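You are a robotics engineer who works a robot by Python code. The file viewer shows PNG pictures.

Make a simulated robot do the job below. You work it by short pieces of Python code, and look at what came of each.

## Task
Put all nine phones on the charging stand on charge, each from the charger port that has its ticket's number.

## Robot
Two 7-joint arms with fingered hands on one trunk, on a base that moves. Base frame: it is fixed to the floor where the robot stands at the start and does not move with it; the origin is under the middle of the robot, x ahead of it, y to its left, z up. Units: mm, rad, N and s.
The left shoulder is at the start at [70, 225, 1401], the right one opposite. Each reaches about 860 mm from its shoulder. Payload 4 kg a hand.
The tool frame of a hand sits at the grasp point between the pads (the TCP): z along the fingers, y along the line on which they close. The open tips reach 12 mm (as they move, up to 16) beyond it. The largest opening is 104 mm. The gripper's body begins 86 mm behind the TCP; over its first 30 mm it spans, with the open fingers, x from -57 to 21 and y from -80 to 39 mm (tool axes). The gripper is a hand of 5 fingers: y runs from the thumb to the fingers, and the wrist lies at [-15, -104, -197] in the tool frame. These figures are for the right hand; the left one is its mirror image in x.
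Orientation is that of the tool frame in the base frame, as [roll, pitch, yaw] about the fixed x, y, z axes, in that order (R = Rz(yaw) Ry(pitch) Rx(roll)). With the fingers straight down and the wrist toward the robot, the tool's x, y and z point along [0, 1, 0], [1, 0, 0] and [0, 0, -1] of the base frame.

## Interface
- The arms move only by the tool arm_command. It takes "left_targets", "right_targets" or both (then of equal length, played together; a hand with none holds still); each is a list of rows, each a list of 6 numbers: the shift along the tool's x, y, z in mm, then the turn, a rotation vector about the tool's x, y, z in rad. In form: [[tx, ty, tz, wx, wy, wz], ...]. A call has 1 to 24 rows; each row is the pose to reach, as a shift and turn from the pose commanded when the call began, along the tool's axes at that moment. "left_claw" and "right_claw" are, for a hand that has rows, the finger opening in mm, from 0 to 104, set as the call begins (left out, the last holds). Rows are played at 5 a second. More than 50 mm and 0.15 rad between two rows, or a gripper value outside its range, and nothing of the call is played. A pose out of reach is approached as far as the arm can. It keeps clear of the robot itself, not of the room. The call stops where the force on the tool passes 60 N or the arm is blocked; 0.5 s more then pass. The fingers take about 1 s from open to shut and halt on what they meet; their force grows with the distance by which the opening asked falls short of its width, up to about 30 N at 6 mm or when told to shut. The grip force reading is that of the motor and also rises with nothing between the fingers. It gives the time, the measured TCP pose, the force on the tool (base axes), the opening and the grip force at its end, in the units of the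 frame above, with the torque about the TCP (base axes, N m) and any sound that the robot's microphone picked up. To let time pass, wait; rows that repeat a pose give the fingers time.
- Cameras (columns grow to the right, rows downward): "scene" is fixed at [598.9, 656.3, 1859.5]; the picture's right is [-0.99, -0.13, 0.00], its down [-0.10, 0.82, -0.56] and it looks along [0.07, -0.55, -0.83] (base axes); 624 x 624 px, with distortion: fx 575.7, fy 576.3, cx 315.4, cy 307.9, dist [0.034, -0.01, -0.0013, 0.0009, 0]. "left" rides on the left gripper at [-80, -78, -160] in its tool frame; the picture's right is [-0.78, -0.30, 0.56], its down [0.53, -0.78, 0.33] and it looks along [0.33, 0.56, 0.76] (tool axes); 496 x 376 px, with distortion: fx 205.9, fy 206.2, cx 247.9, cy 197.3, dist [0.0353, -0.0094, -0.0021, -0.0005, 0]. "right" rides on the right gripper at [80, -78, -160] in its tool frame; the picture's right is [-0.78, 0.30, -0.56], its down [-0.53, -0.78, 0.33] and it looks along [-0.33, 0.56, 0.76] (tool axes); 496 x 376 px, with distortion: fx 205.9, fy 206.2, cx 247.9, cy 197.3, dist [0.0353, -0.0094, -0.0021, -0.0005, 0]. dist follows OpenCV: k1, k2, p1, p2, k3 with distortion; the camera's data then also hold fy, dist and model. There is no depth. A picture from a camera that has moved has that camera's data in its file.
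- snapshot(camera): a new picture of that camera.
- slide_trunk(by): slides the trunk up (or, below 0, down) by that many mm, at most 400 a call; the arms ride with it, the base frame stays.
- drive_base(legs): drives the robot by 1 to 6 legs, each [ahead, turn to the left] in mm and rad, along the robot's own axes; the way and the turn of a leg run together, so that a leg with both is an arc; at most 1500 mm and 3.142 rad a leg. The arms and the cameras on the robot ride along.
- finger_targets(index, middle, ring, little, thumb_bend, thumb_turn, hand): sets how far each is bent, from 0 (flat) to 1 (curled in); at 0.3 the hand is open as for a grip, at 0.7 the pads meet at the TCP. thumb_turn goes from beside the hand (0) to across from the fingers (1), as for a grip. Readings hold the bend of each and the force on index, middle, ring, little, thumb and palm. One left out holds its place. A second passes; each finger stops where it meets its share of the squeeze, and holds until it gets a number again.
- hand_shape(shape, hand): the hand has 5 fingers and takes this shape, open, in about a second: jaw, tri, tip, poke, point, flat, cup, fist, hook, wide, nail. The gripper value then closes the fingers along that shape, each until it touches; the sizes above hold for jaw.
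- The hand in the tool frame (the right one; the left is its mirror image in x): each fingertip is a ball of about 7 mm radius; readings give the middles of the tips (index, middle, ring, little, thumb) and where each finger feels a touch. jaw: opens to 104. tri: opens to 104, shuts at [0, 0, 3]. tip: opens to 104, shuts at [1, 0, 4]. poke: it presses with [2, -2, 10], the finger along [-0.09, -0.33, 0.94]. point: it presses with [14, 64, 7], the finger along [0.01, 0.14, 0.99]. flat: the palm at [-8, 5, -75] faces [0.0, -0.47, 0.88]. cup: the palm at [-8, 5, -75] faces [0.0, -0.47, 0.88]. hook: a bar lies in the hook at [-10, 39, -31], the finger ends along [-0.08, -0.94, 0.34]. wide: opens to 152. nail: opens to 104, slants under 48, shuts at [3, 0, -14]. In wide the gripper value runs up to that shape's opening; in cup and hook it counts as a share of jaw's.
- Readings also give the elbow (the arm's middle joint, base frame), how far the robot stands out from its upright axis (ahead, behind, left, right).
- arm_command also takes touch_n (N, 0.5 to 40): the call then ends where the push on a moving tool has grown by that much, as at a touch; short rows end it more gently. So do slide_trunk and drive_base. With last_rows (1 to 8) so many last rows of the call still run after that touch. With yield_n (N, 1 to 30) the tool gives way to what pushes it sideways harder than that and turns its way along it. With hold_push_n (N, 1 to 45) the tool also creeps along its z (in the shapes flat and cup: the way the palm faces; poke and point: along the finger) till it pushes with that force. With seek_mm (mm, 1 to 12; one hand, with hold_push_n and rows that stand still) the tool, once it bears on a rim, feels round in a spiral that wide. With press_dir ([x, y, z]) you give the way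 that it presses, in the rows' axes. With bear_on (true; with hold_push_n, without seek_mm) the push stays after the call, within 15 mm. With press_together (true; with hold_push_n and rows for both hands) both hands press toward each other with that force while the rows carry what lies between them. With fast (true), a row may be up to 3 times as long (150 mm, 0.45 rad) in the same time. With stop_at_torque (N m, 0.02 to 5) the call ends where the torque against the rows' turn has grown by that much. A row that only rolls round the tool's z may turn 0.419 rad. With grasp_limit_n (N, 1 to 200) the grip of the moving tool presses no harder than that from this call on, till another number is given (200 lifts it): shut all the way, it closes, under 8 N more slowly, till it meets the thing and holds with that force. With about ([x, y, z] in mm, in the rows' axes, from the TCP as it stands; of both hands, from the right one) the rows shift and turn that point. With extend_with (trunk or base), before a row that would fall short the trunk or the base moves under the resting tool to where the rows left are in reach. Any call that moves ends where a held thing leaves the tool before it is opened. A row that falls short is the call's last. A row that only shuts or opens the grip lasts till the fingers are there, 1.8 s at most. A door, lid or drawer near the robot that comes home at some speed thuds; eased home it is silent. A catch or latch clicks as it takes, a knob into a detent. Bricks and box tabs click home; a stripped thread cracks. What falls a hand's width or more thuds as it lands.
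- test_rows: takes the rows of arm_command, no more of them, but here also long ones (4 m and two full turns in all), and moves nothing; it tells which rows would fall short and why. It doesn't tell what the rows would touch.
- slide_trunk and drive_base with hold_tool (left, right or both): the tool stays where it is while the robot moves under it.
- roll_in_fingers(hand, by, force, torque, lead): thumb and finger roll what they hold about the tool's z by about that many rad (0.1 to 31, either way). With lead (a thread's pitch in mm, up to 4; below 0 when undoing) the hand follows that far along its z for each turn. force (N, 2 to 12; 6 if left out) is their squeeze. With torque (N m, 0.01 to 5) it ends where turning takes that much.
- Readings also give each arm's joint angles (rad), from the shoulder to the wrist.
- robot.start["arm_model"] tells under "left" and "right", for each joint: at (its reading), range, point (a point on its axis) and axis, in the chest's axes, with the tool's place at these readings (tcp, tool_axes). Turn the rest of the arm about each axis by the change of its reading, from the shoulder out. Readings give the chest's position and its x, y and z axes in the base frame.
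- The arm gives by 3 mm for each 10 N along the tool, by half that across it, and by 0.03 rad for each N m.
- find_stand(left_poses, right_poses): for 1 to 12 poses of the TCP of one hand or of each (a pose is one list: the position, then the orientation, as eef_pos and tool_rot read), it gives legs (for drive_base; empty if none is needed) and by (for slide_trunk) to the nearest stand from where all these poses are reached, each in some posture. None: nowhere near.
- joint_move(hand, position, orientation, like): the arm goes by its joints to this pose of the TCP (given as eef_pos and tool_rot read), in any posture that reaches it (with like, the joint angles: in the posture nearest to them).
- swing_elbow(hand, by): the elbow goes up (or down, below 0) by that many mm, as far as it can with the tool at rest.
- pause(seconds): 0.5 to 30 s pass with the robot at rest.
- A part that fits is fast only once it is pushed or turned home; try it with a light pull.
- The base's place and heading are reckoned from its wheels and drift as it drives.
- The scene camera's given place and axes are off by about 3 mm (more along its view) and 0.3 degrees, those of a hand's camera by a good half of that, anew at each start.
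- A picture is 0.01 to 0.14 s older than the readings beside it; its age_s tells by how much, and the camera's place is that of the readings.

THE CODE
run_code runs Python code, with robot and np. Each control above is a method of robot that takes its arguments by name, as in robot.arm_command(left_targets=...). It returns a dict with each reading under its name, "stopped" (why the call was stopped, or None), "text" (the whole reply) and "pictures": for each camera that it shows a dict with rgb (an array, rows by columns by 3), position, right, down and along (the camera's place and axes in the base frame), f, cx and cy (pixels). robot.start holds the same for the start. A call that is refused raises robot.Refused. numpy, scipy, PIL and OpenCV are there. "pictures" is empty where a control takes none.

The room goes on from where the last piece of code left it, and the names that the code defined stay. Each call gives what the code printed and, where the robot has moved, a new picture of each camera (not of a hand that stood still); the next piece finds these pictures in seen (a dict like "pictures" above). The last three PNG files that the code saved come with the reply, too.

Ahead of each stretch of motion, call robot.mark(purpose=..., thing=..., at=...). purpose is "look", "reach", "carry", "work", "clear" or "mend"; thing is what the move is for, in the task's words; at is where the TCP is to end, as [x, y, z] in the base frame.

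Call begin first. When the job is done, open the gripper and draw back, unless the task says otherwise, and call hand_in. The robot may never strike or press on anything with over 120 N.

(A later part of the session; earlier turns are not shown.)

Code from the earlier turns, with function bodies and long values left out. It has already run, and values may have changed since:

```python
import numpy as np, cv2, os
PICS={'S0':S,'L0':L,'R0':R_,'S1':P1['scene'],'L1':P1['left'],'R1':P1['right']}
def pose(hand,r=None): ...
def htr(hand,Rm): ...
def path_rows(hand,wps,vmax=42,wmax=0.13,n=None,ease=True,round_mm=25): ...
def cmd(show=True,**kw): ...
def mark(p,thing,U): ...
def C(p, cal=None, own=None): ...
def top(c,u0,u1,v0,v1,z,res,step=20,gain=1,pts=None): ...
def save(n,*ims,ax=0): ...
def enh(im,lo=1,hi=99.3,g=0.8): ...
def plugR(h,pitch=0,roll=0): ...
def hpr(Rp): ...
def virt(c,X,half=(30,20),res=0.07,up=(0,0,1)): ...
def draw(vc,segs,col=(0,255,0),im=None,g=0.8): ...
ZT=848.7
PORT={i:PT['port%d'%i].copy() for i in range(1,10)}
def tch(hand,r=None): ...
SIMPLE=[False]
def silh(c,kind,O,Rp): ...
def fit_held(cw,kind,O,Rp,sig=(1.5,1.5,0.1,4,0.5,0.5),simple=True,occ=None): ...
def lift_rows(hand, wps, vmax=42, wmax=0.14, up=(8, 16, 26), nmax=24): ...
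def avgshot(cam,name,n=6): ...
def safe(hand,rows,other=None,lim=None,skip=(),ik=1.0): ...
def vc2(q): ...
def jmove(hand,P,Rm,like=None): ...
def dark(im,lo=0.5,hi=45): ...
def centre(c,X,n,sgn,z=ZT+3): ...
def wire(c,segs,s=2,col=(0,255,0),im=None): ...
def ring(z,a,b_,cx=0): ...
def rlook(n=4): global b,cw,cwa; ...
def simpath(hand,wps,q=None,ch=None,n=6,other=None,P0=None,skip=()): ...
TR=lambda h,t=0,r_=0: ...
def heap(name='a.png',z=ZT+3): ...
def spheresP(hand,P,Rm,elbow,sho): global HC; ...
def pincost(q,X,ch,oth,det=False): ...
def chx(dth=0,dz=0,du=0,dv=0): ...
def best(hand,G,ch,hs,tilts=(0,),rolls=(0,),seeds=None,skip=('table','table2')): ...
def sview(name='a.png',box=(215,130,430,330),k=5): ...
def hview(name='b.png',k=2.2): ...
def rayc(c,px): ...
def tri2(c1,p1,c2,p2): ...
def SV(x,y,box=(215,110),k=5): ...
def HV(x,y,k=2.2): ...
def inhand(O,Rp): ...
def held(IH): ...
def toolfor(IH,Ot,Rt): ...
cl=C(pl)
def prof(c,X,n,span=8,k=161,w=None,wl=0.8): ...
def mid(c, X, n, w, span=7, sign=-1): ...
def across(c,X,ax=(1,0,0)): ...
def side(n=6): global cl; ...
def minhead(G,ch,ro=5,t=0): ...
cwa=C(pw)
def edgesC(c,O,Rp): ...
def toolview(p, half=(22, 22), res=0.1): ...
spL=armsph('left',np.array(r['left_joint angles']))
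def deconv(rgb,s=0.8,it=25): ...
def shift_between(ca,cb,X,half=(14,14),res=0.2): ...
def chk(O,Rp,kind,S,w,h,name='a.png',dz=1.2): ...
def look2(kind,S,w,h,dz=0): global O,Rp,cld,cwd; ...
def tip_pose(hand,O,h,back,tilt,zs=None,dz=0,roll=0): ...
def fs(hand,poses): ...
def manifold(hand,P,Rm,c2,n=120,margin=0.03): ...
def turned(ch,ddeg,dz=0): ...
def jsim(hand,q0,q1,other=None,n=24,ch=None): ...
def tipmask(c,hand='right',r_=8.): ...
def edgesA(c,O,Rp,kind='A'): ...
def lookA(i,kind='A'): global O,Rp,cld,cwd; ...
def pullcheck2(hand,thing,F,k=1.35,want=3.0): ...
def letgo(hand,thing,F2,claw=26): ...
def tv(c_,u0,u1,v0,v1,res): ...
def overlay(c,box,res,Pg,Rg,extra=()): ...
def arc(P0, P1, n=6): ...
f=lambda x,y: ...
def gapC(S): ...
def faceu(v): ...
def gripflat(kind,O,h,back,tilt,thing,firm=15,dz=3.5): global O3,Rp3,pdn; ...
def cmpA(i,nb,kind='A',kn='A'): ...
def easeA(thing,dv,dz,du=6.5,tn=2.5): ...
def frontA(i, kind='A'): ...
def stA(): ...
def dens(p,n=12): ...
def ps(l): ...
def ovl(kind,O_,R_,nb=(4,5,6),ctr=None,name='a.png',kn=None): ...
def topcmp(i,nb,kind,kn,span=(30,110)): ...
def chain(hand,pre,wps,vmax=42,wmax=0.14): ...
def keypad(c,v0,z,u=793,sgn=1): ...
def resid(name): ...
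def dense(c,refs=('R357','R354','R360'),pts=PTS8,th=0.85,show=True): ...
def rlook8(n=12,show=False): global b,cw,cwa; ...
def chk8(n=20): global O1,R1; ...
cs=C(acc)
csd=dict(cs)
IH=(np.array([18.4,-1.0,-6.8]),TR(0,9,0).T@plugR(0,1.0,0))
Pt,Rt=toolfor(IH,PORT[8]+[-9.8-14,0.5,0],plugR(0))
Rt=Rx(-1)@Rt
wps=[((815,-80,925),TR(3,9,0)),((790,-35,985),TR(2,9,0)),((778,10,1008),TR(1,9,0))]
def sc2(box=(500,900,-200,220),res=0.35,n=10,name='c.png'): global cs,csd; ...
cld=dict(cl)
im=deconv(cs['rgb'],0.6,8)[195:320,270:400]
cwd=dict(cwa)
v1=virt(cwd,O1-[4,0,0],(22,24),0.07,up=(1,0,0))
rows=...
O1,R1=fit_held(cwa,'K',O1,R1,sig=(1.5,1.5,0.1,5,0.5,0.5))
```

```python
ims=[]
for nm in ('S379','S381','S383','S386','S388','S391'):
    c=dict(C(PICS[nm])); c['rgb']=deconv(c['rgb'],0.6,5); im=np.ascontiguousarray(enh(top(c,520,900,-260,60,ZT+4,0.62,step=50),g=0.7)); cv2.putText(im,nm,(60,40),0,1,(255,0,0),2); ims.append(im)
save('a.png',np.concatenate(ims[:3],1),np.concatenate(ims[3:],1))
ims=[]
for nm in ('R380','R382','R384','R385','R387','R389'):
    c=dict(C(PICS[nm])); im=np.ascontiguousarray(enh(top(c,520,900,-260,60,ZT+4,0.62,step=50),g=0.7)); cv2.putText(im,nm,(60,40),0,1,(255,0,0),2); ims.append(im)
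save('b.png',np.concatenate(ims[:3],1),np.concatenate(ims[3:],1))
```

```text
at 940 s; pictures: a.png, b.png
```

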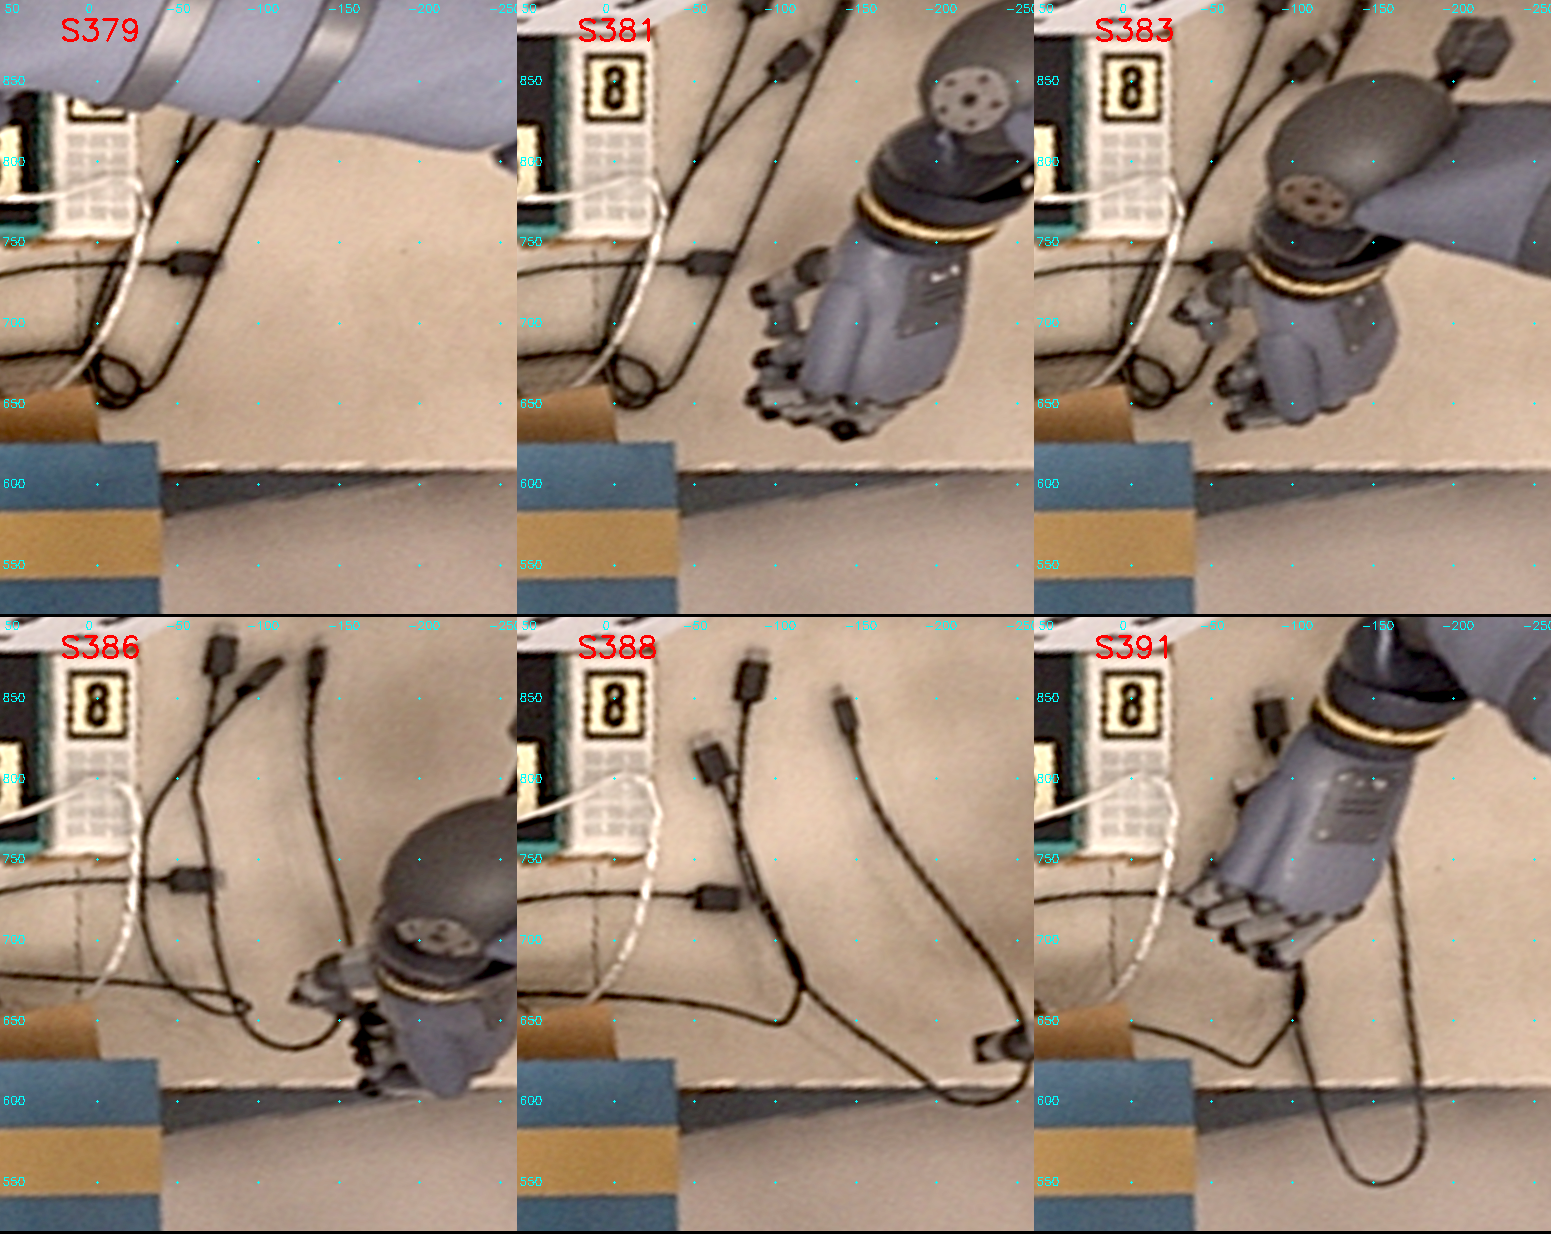

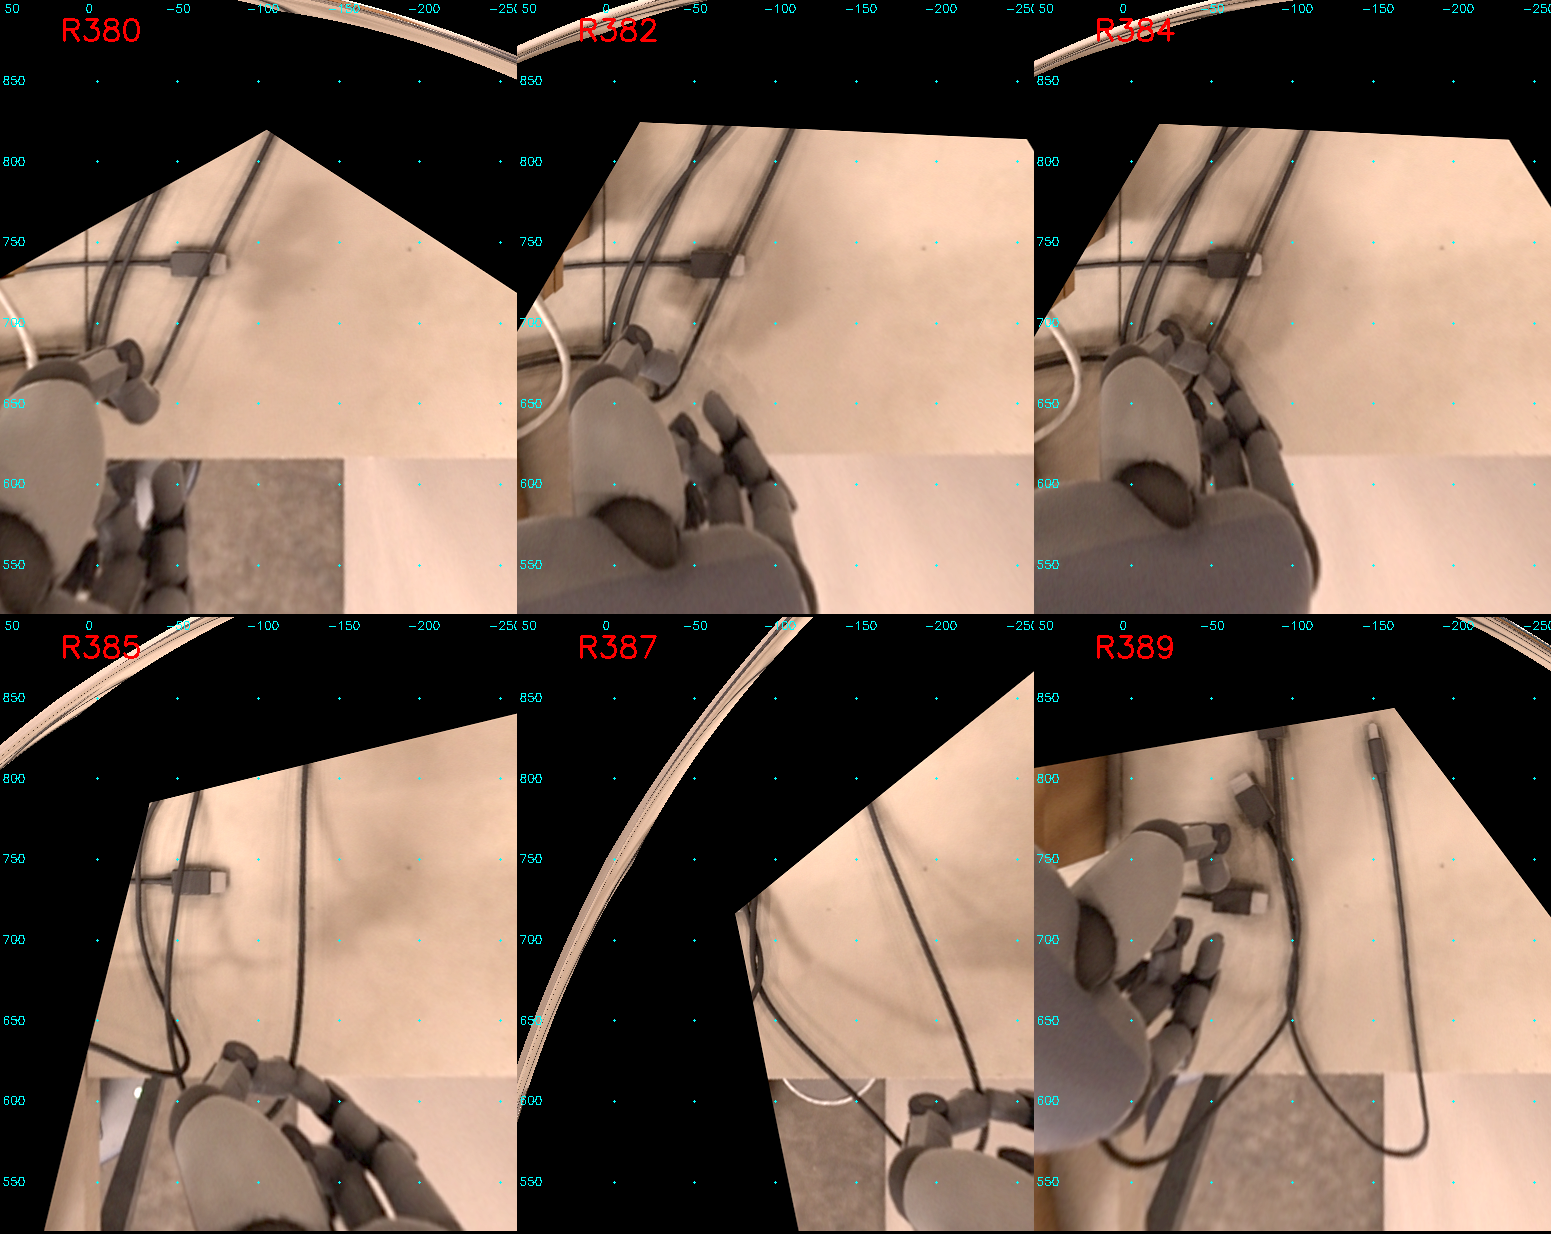

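```python
acc=avgshot('scene','Sa',40); acc['pre']=True; cs=C(acc); side(60); rlook(40)
im=deconv(cs['rgb'],0.6,12)[225:325,255:375]; save('b.png',cv2.resize(enh(im,g=0.6),None,fx=11,fy=11,interpolation=cv2.INTER_CUBIC))
cld=dict(cl); cld['rgb']=deconv(cl['rgb'],0.7,12); vL=virt(cld,np.array([690,40,930.]),(120,85),0.18)
save('a.png',draw(vL,[]))
im=deconv(cwa['rgb'],0.6,8)[130:376,200:400].astype(float); im=np.clip((im/110)**0.6*255,0,255).astype(np.uint8)
save('c.png',cv2.resize(im,None,fx=5,fy=5,interpolation=cv2.INTER_CUBIC))
```

```text
R426 own [-0.02  0.65 -2.42 -0.6   0.33  0.77] rms px 0.30
bias [-0.7 -0.7 -1.5]
at 940 s; pictures: b.png, a.png, c.png
```

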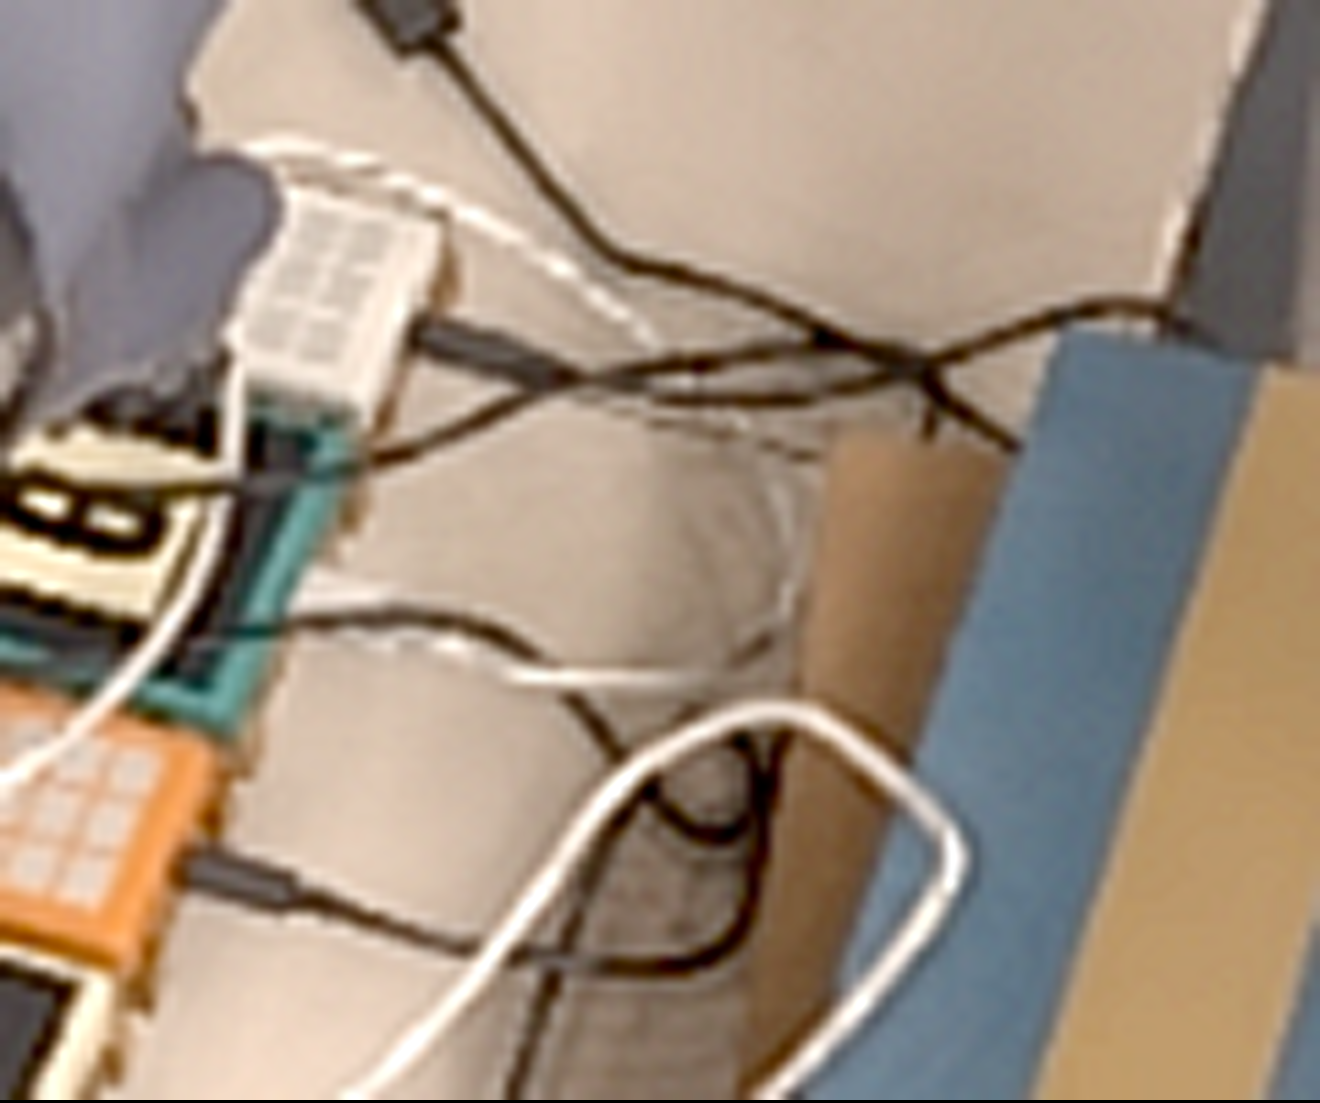

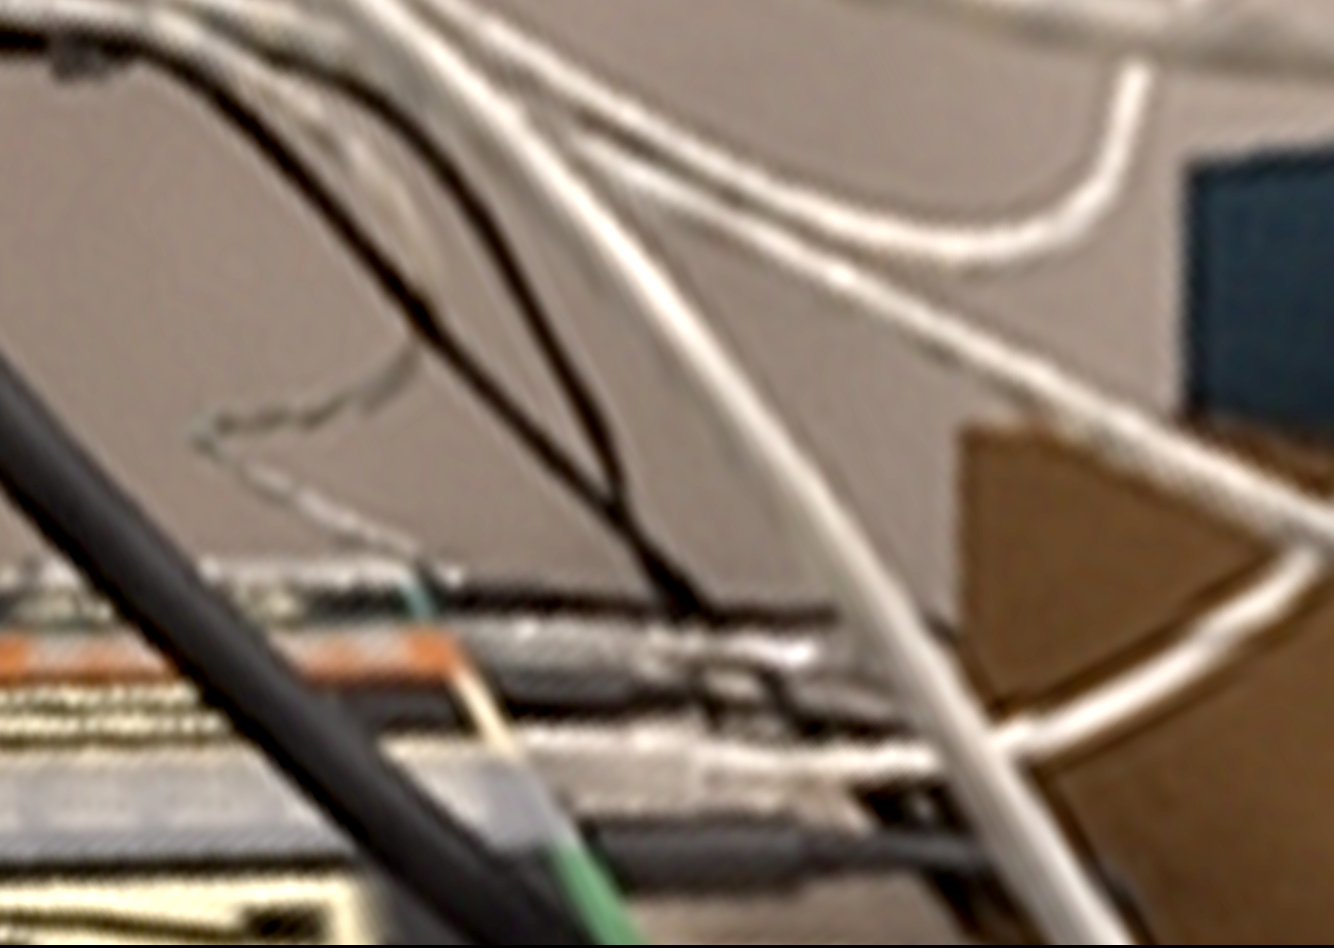

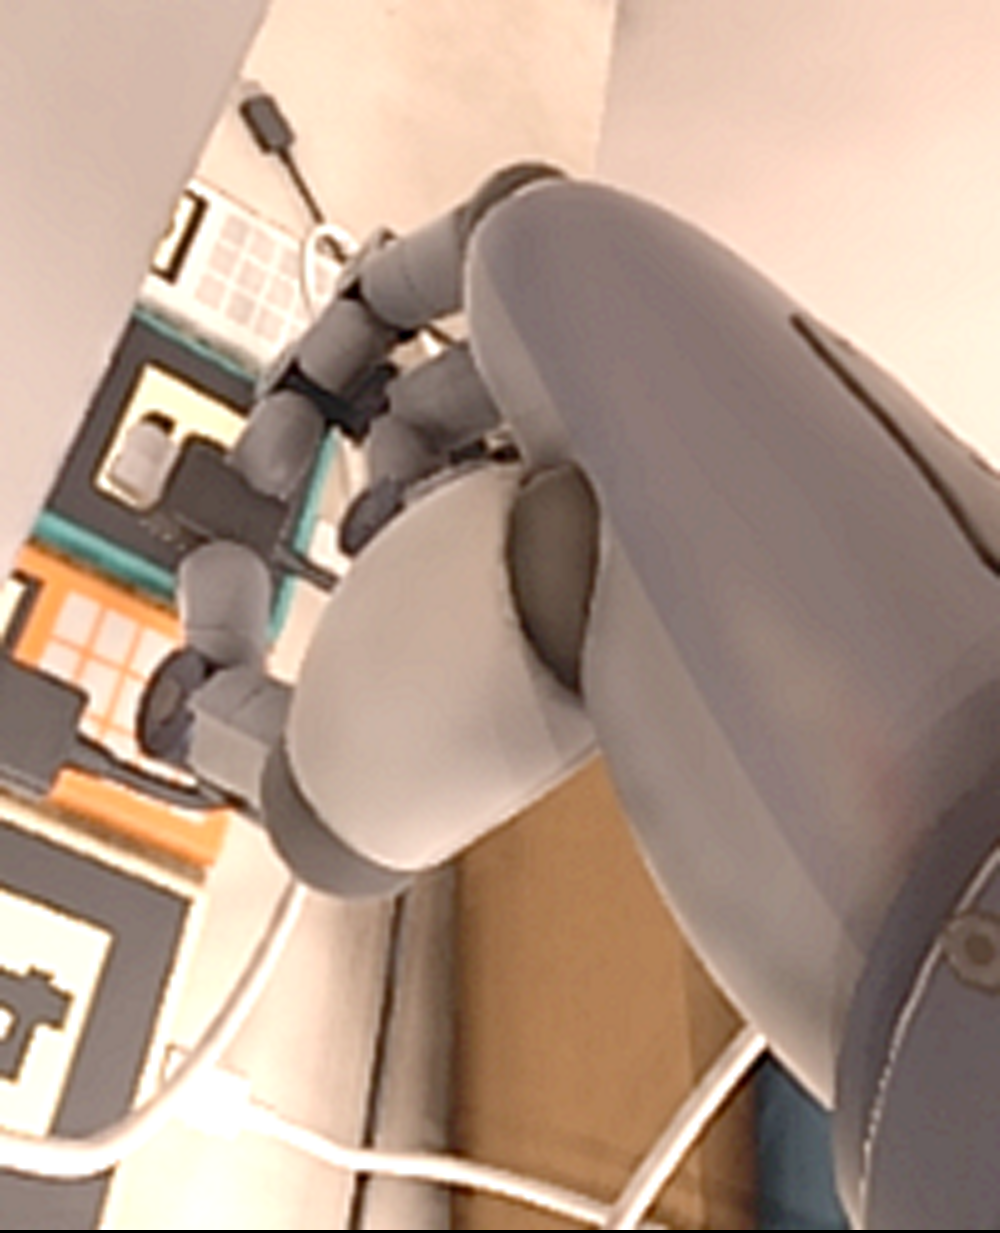

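```python
Sn=[k for k in PICS if k[0]=='S' and k[1:].isdigit() and 295<=int(k[1:])<=381]; print(Sn)
ims=[]
for nm in Sn[-15:]:
    c=dict(C(PICS[nm])); im=np.ascontiguousarray(enh(top(c,590,940,-330,220,ZT+3,1.1,step=100),g=0.7)); cv2.putText(im,nm,(200,30),0,0.8,(255,0,0),2); ims.append(im)
while len(ims)%3: ims.append(ims[0]*0)
save('a.png',*[np.concatenate(ims[i:i+3],1) for i in range(0,len(ims),3)])
```

```text
['S295', 'S298', 'S305', 'S307', 'S309', 'S315', 'S318', 'S325', 'S330', 'S333', 'S335', 'S337', 'S339', 'S341', 'S344', 'S348', 'S351', 'S355', 'S363', 'S367', 'S379', 'S381']
at 940 s; pictures: a.png
```

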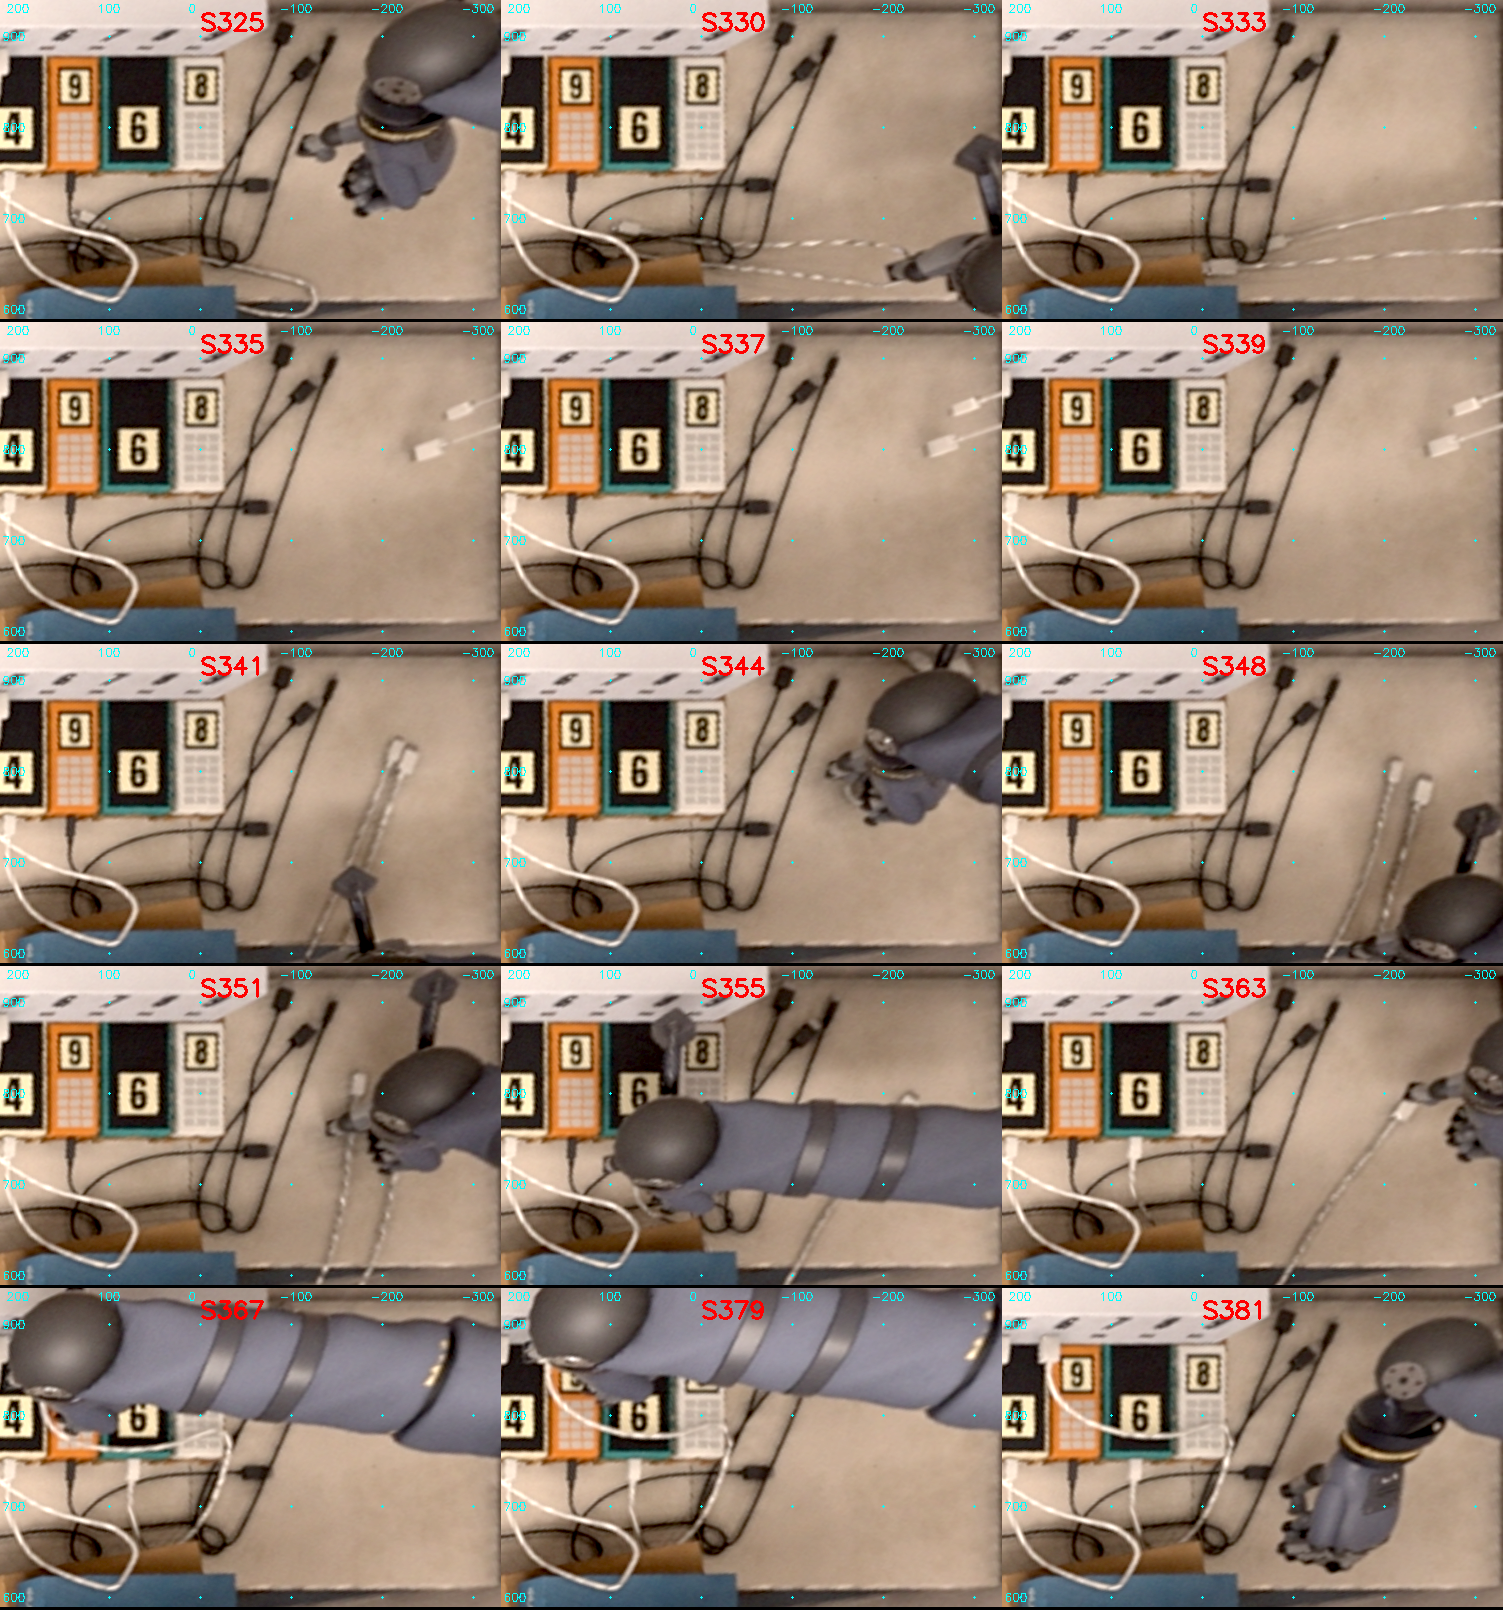

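```python
c=dict(C(PICS['S337'])); c['rgb']=(np.mean([PICS[k]['rgb'].astype(float) for k in('S335','S337','S339')],0)).astype(np.uint8); c['rgb']=deconv(c['rgb'],0.6,8); cA=c
save('a.png',enh(top(c,620,920,-170,180,ZT+2,0.3,step=20),g=0.7))
c=dict(C(PICS['S391'])); c['rgb']=deconv(c['rgb'],0.6,5)
save('b.png',enh(top(c,530,880,-210,180,ZT+2,0.3,step=20),g=0.7))
c=dict(C(PICS['R389'])); c['rgb']=((c['rgb'].astype(float)+PICS['R390']['rgb'])/2).astype(np.uint8)
save('c.png',enh(top(c,530,880,-210,60,ZT+2,0.3,step=20),g=0.7))
```

```text
at 940 s; pictures: a.png, b.png, c.png
```

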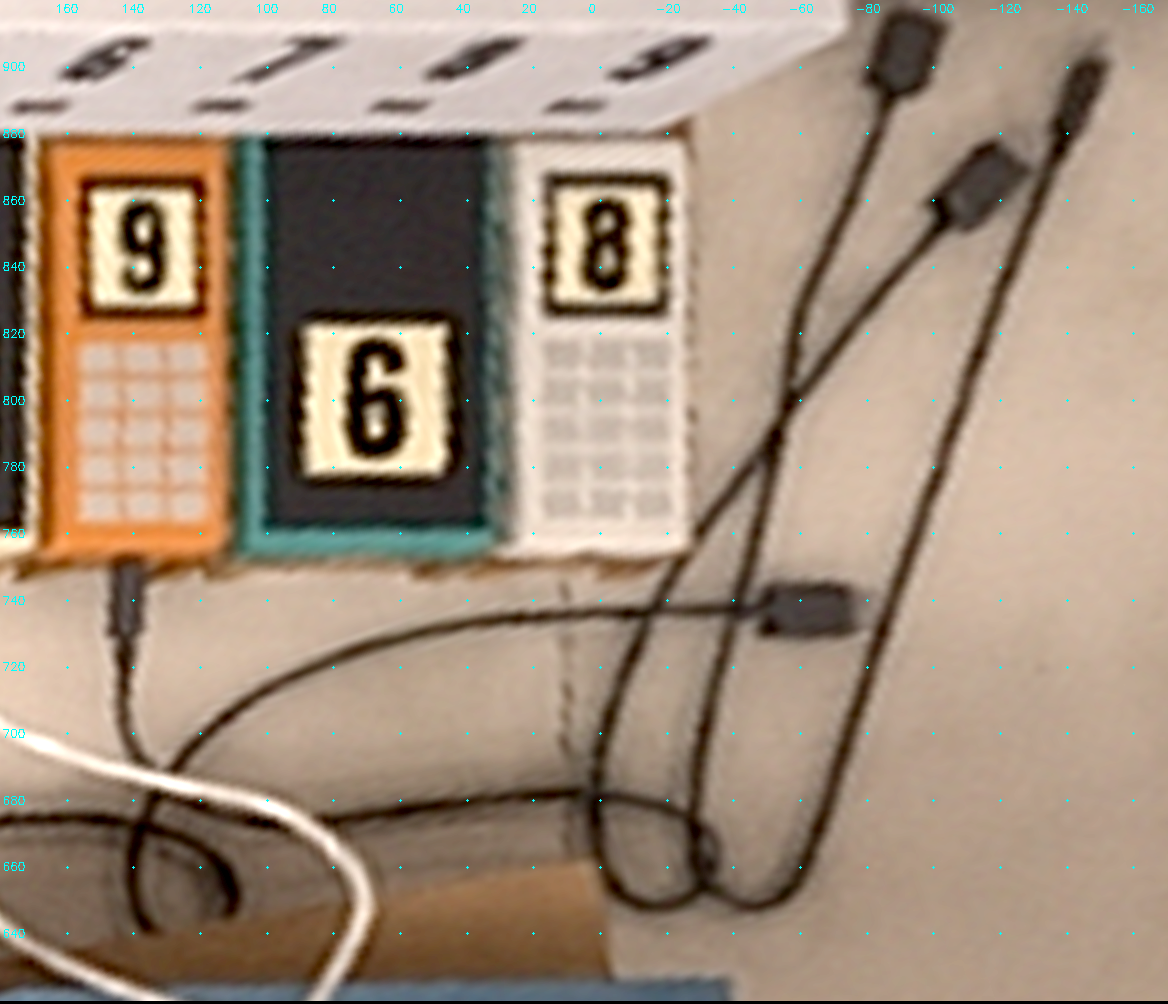

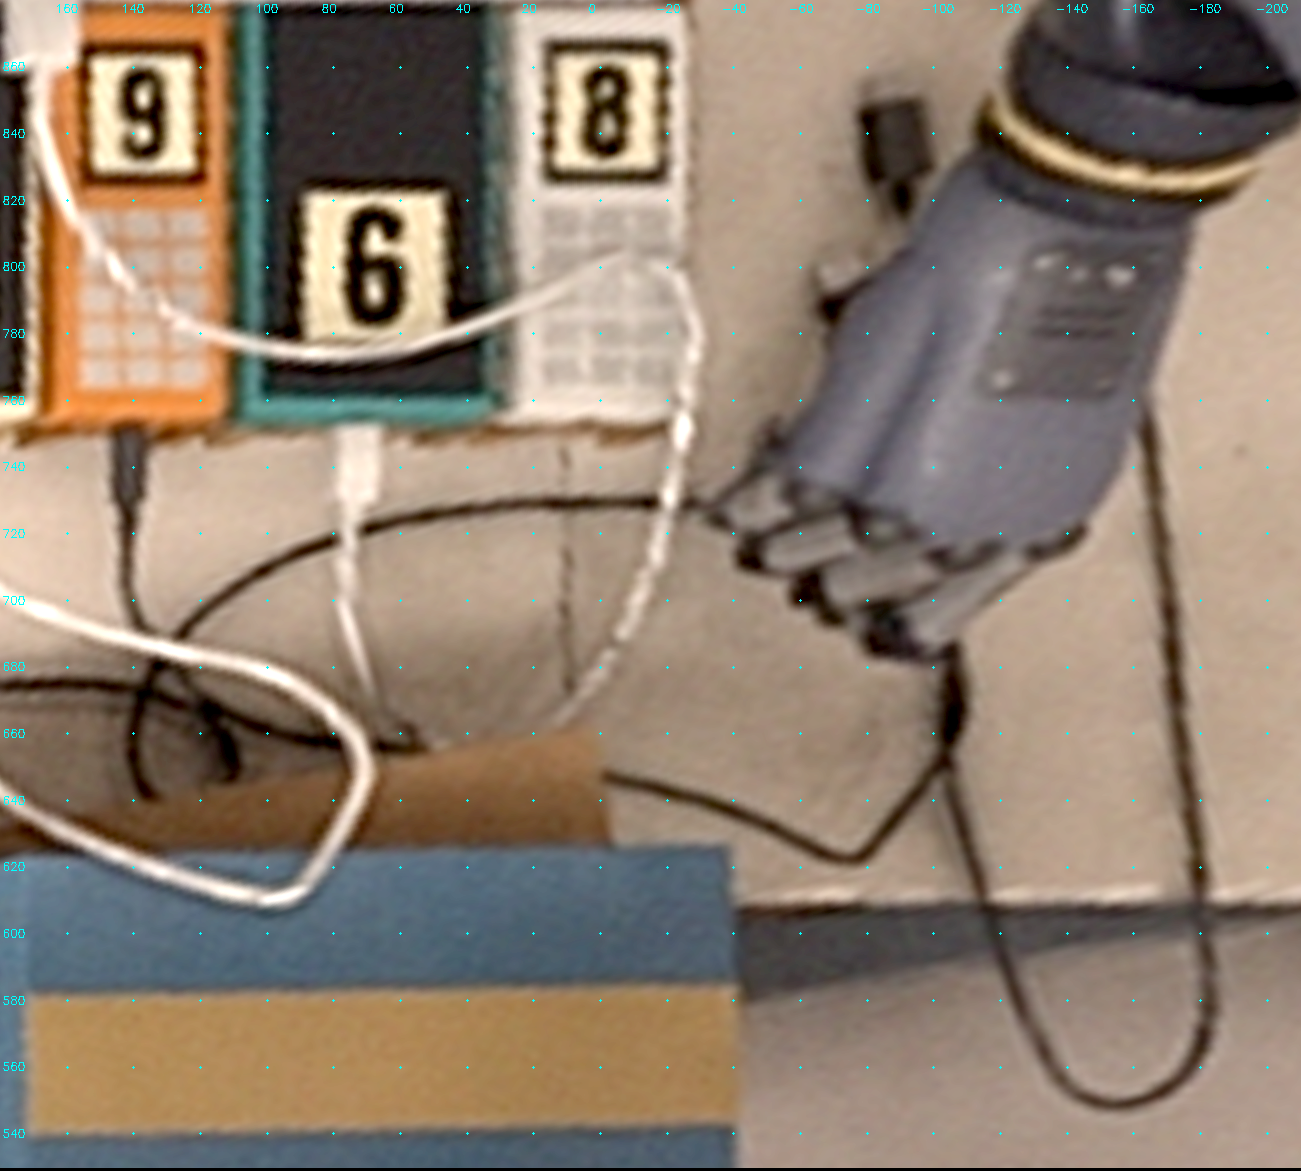

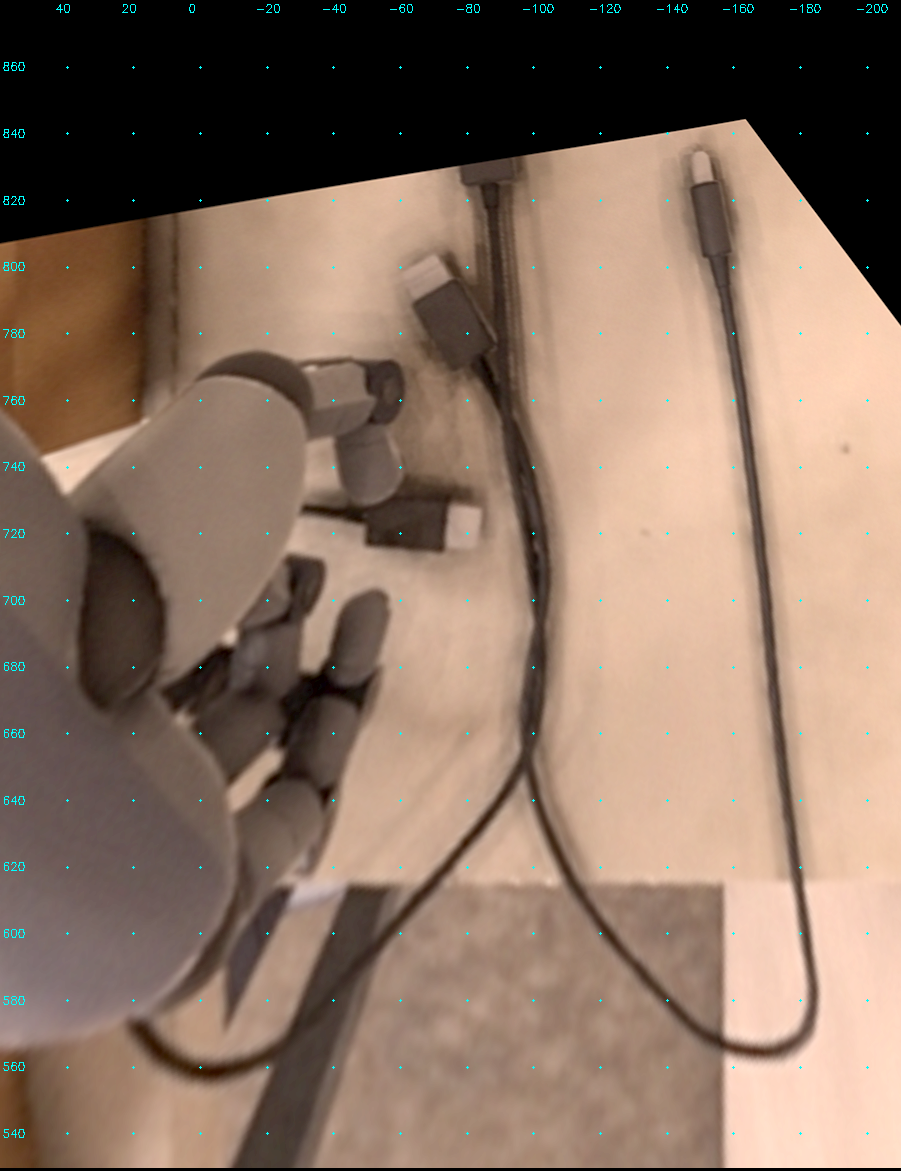

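```python
SIMPLE[0]=False
O1,R1=fit_held(cwa,'K',np.array([805.5,160.4,997.9]),plugR(0,0.5,1),sig=(1.0,1.0,0.02,3,0.05,0.05)); print(O1.round(2),hpr(R1).round(1))
ovl('K',O1,R1,nb=(5,6,7),kn={7:'K'})
IH=inhand(O1,R1); print(IH[0].round(1))
```

```text
fit [806.11 161.55 997.91   1.07   0.48   0.98] sd [0.05 0.07 0.02 0.46 0.05 0.05] rms 10.1
[806.11 161.55 997.91] [1.1 0.5 1. ]
[19.8  0.4 -9.3]
at 940 s; pictures: a.png
```

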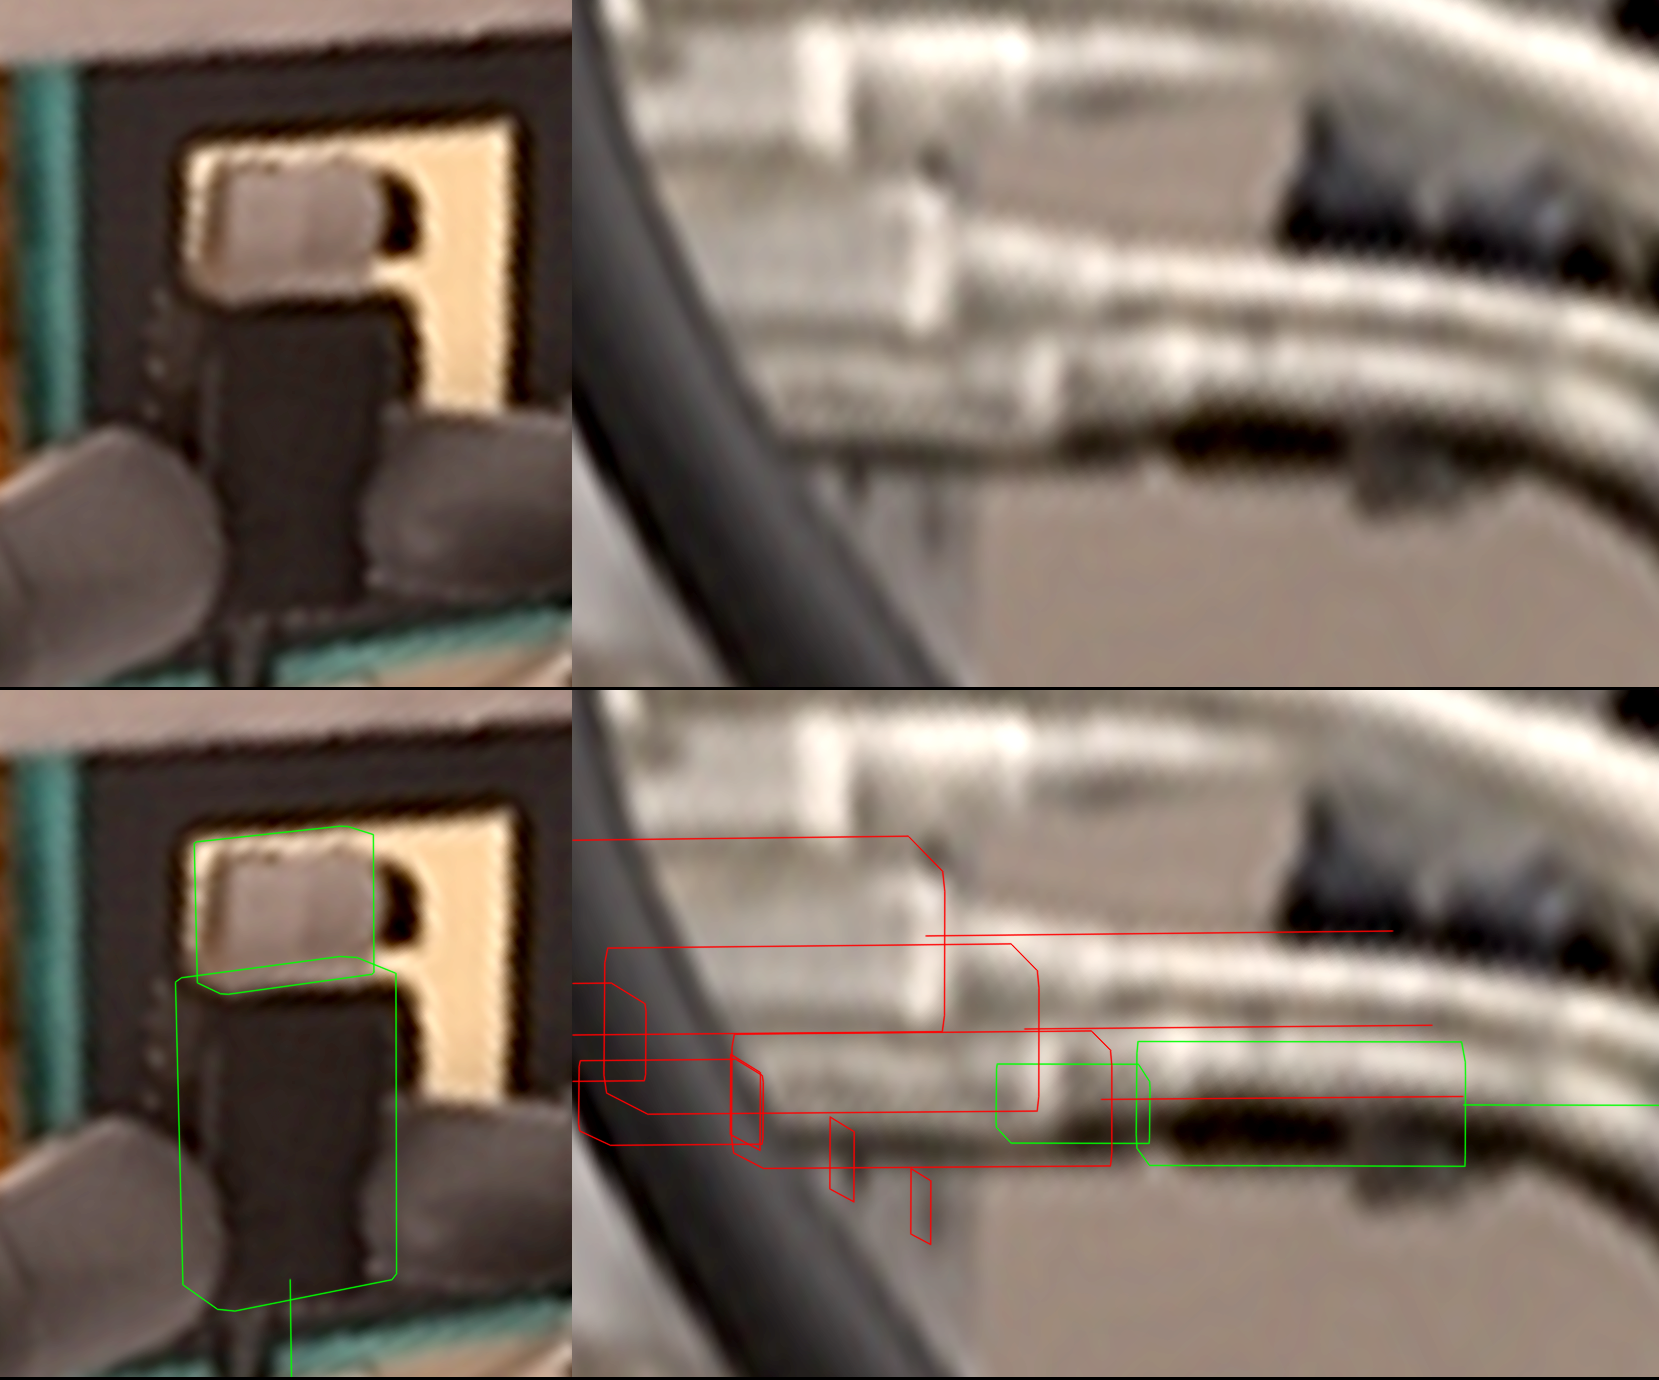

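```python
O1=np.array([805.3,160.3,997.9]); R1=plugR(-7,0.5,1.0); IH=inhand(O1,R1)
Pt,Rt=toolfor(IH,PORT[9]+[-9.8-5,0.6,0],plugR(0)); print(Pt.round(1),htr('right',Rt).round(1))
P,Rm=pose('right')
rows=safe('right',path_rows('right',[((P+Pt)/2+[-3,0,1],Rt),(Pt,Rt)],n=5),spL,skip=('cordsD',))
mark('carry','USB-A plug for port 9',Pt); r=cmd(right_targets=rows+[rows[-1]]); print(tch('right'))
rlook(30); side(60); O1,R1=held(IH); print(O1.round(2),hpr(R1).round(1))
ovl('K',O1,R1,nb=(5,6,7),kn={7:'K'},ctr=O1+[-2,0,3]); sc2()
```

```text
[794.3 114.  980.8] [ 6.7  7.5 -1.9]
right 5 rows; q [ 1.37  0.57 -2.01  1.55 -2.15  1.6  -0.33] {'charger': (14.7, 4), 'ikerr': (-0.2, 3)}
t 941.2 stopped None
  right P [795.4 115.3 981.3] h/t/r [ 6.7  7.5 -1.6] F [ 0.5 -0.7 -0.9] w 10.4 g 7.3 tips [2.7, 11.7, -13.6] [3.0, -15.1, -15.2] ff [6.4, 0.0, 0.1, 0.1, 6.3, 0.0] elb [ 627.  -17. 1336.] q [ 1.37  0.58 -2.01  1.56 -2.15  1.6  -0.34]
  >> right joints allow a turn about the tool's z of: [3.665, -1.222]
{0: [2.7, 7.0, -13.5], 4: [2.5, -9.5, -15.0]}
R427 own [-0.36 -0.69  0.14  0.21  0.31  0.46] rms px 1.18
bias [0.4 0.9 0.2]
[812.71 115.18 992.86] [ 0.  -0.1  0.3]
at 941 s; pictures: scene, right, a.png, c.png
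```

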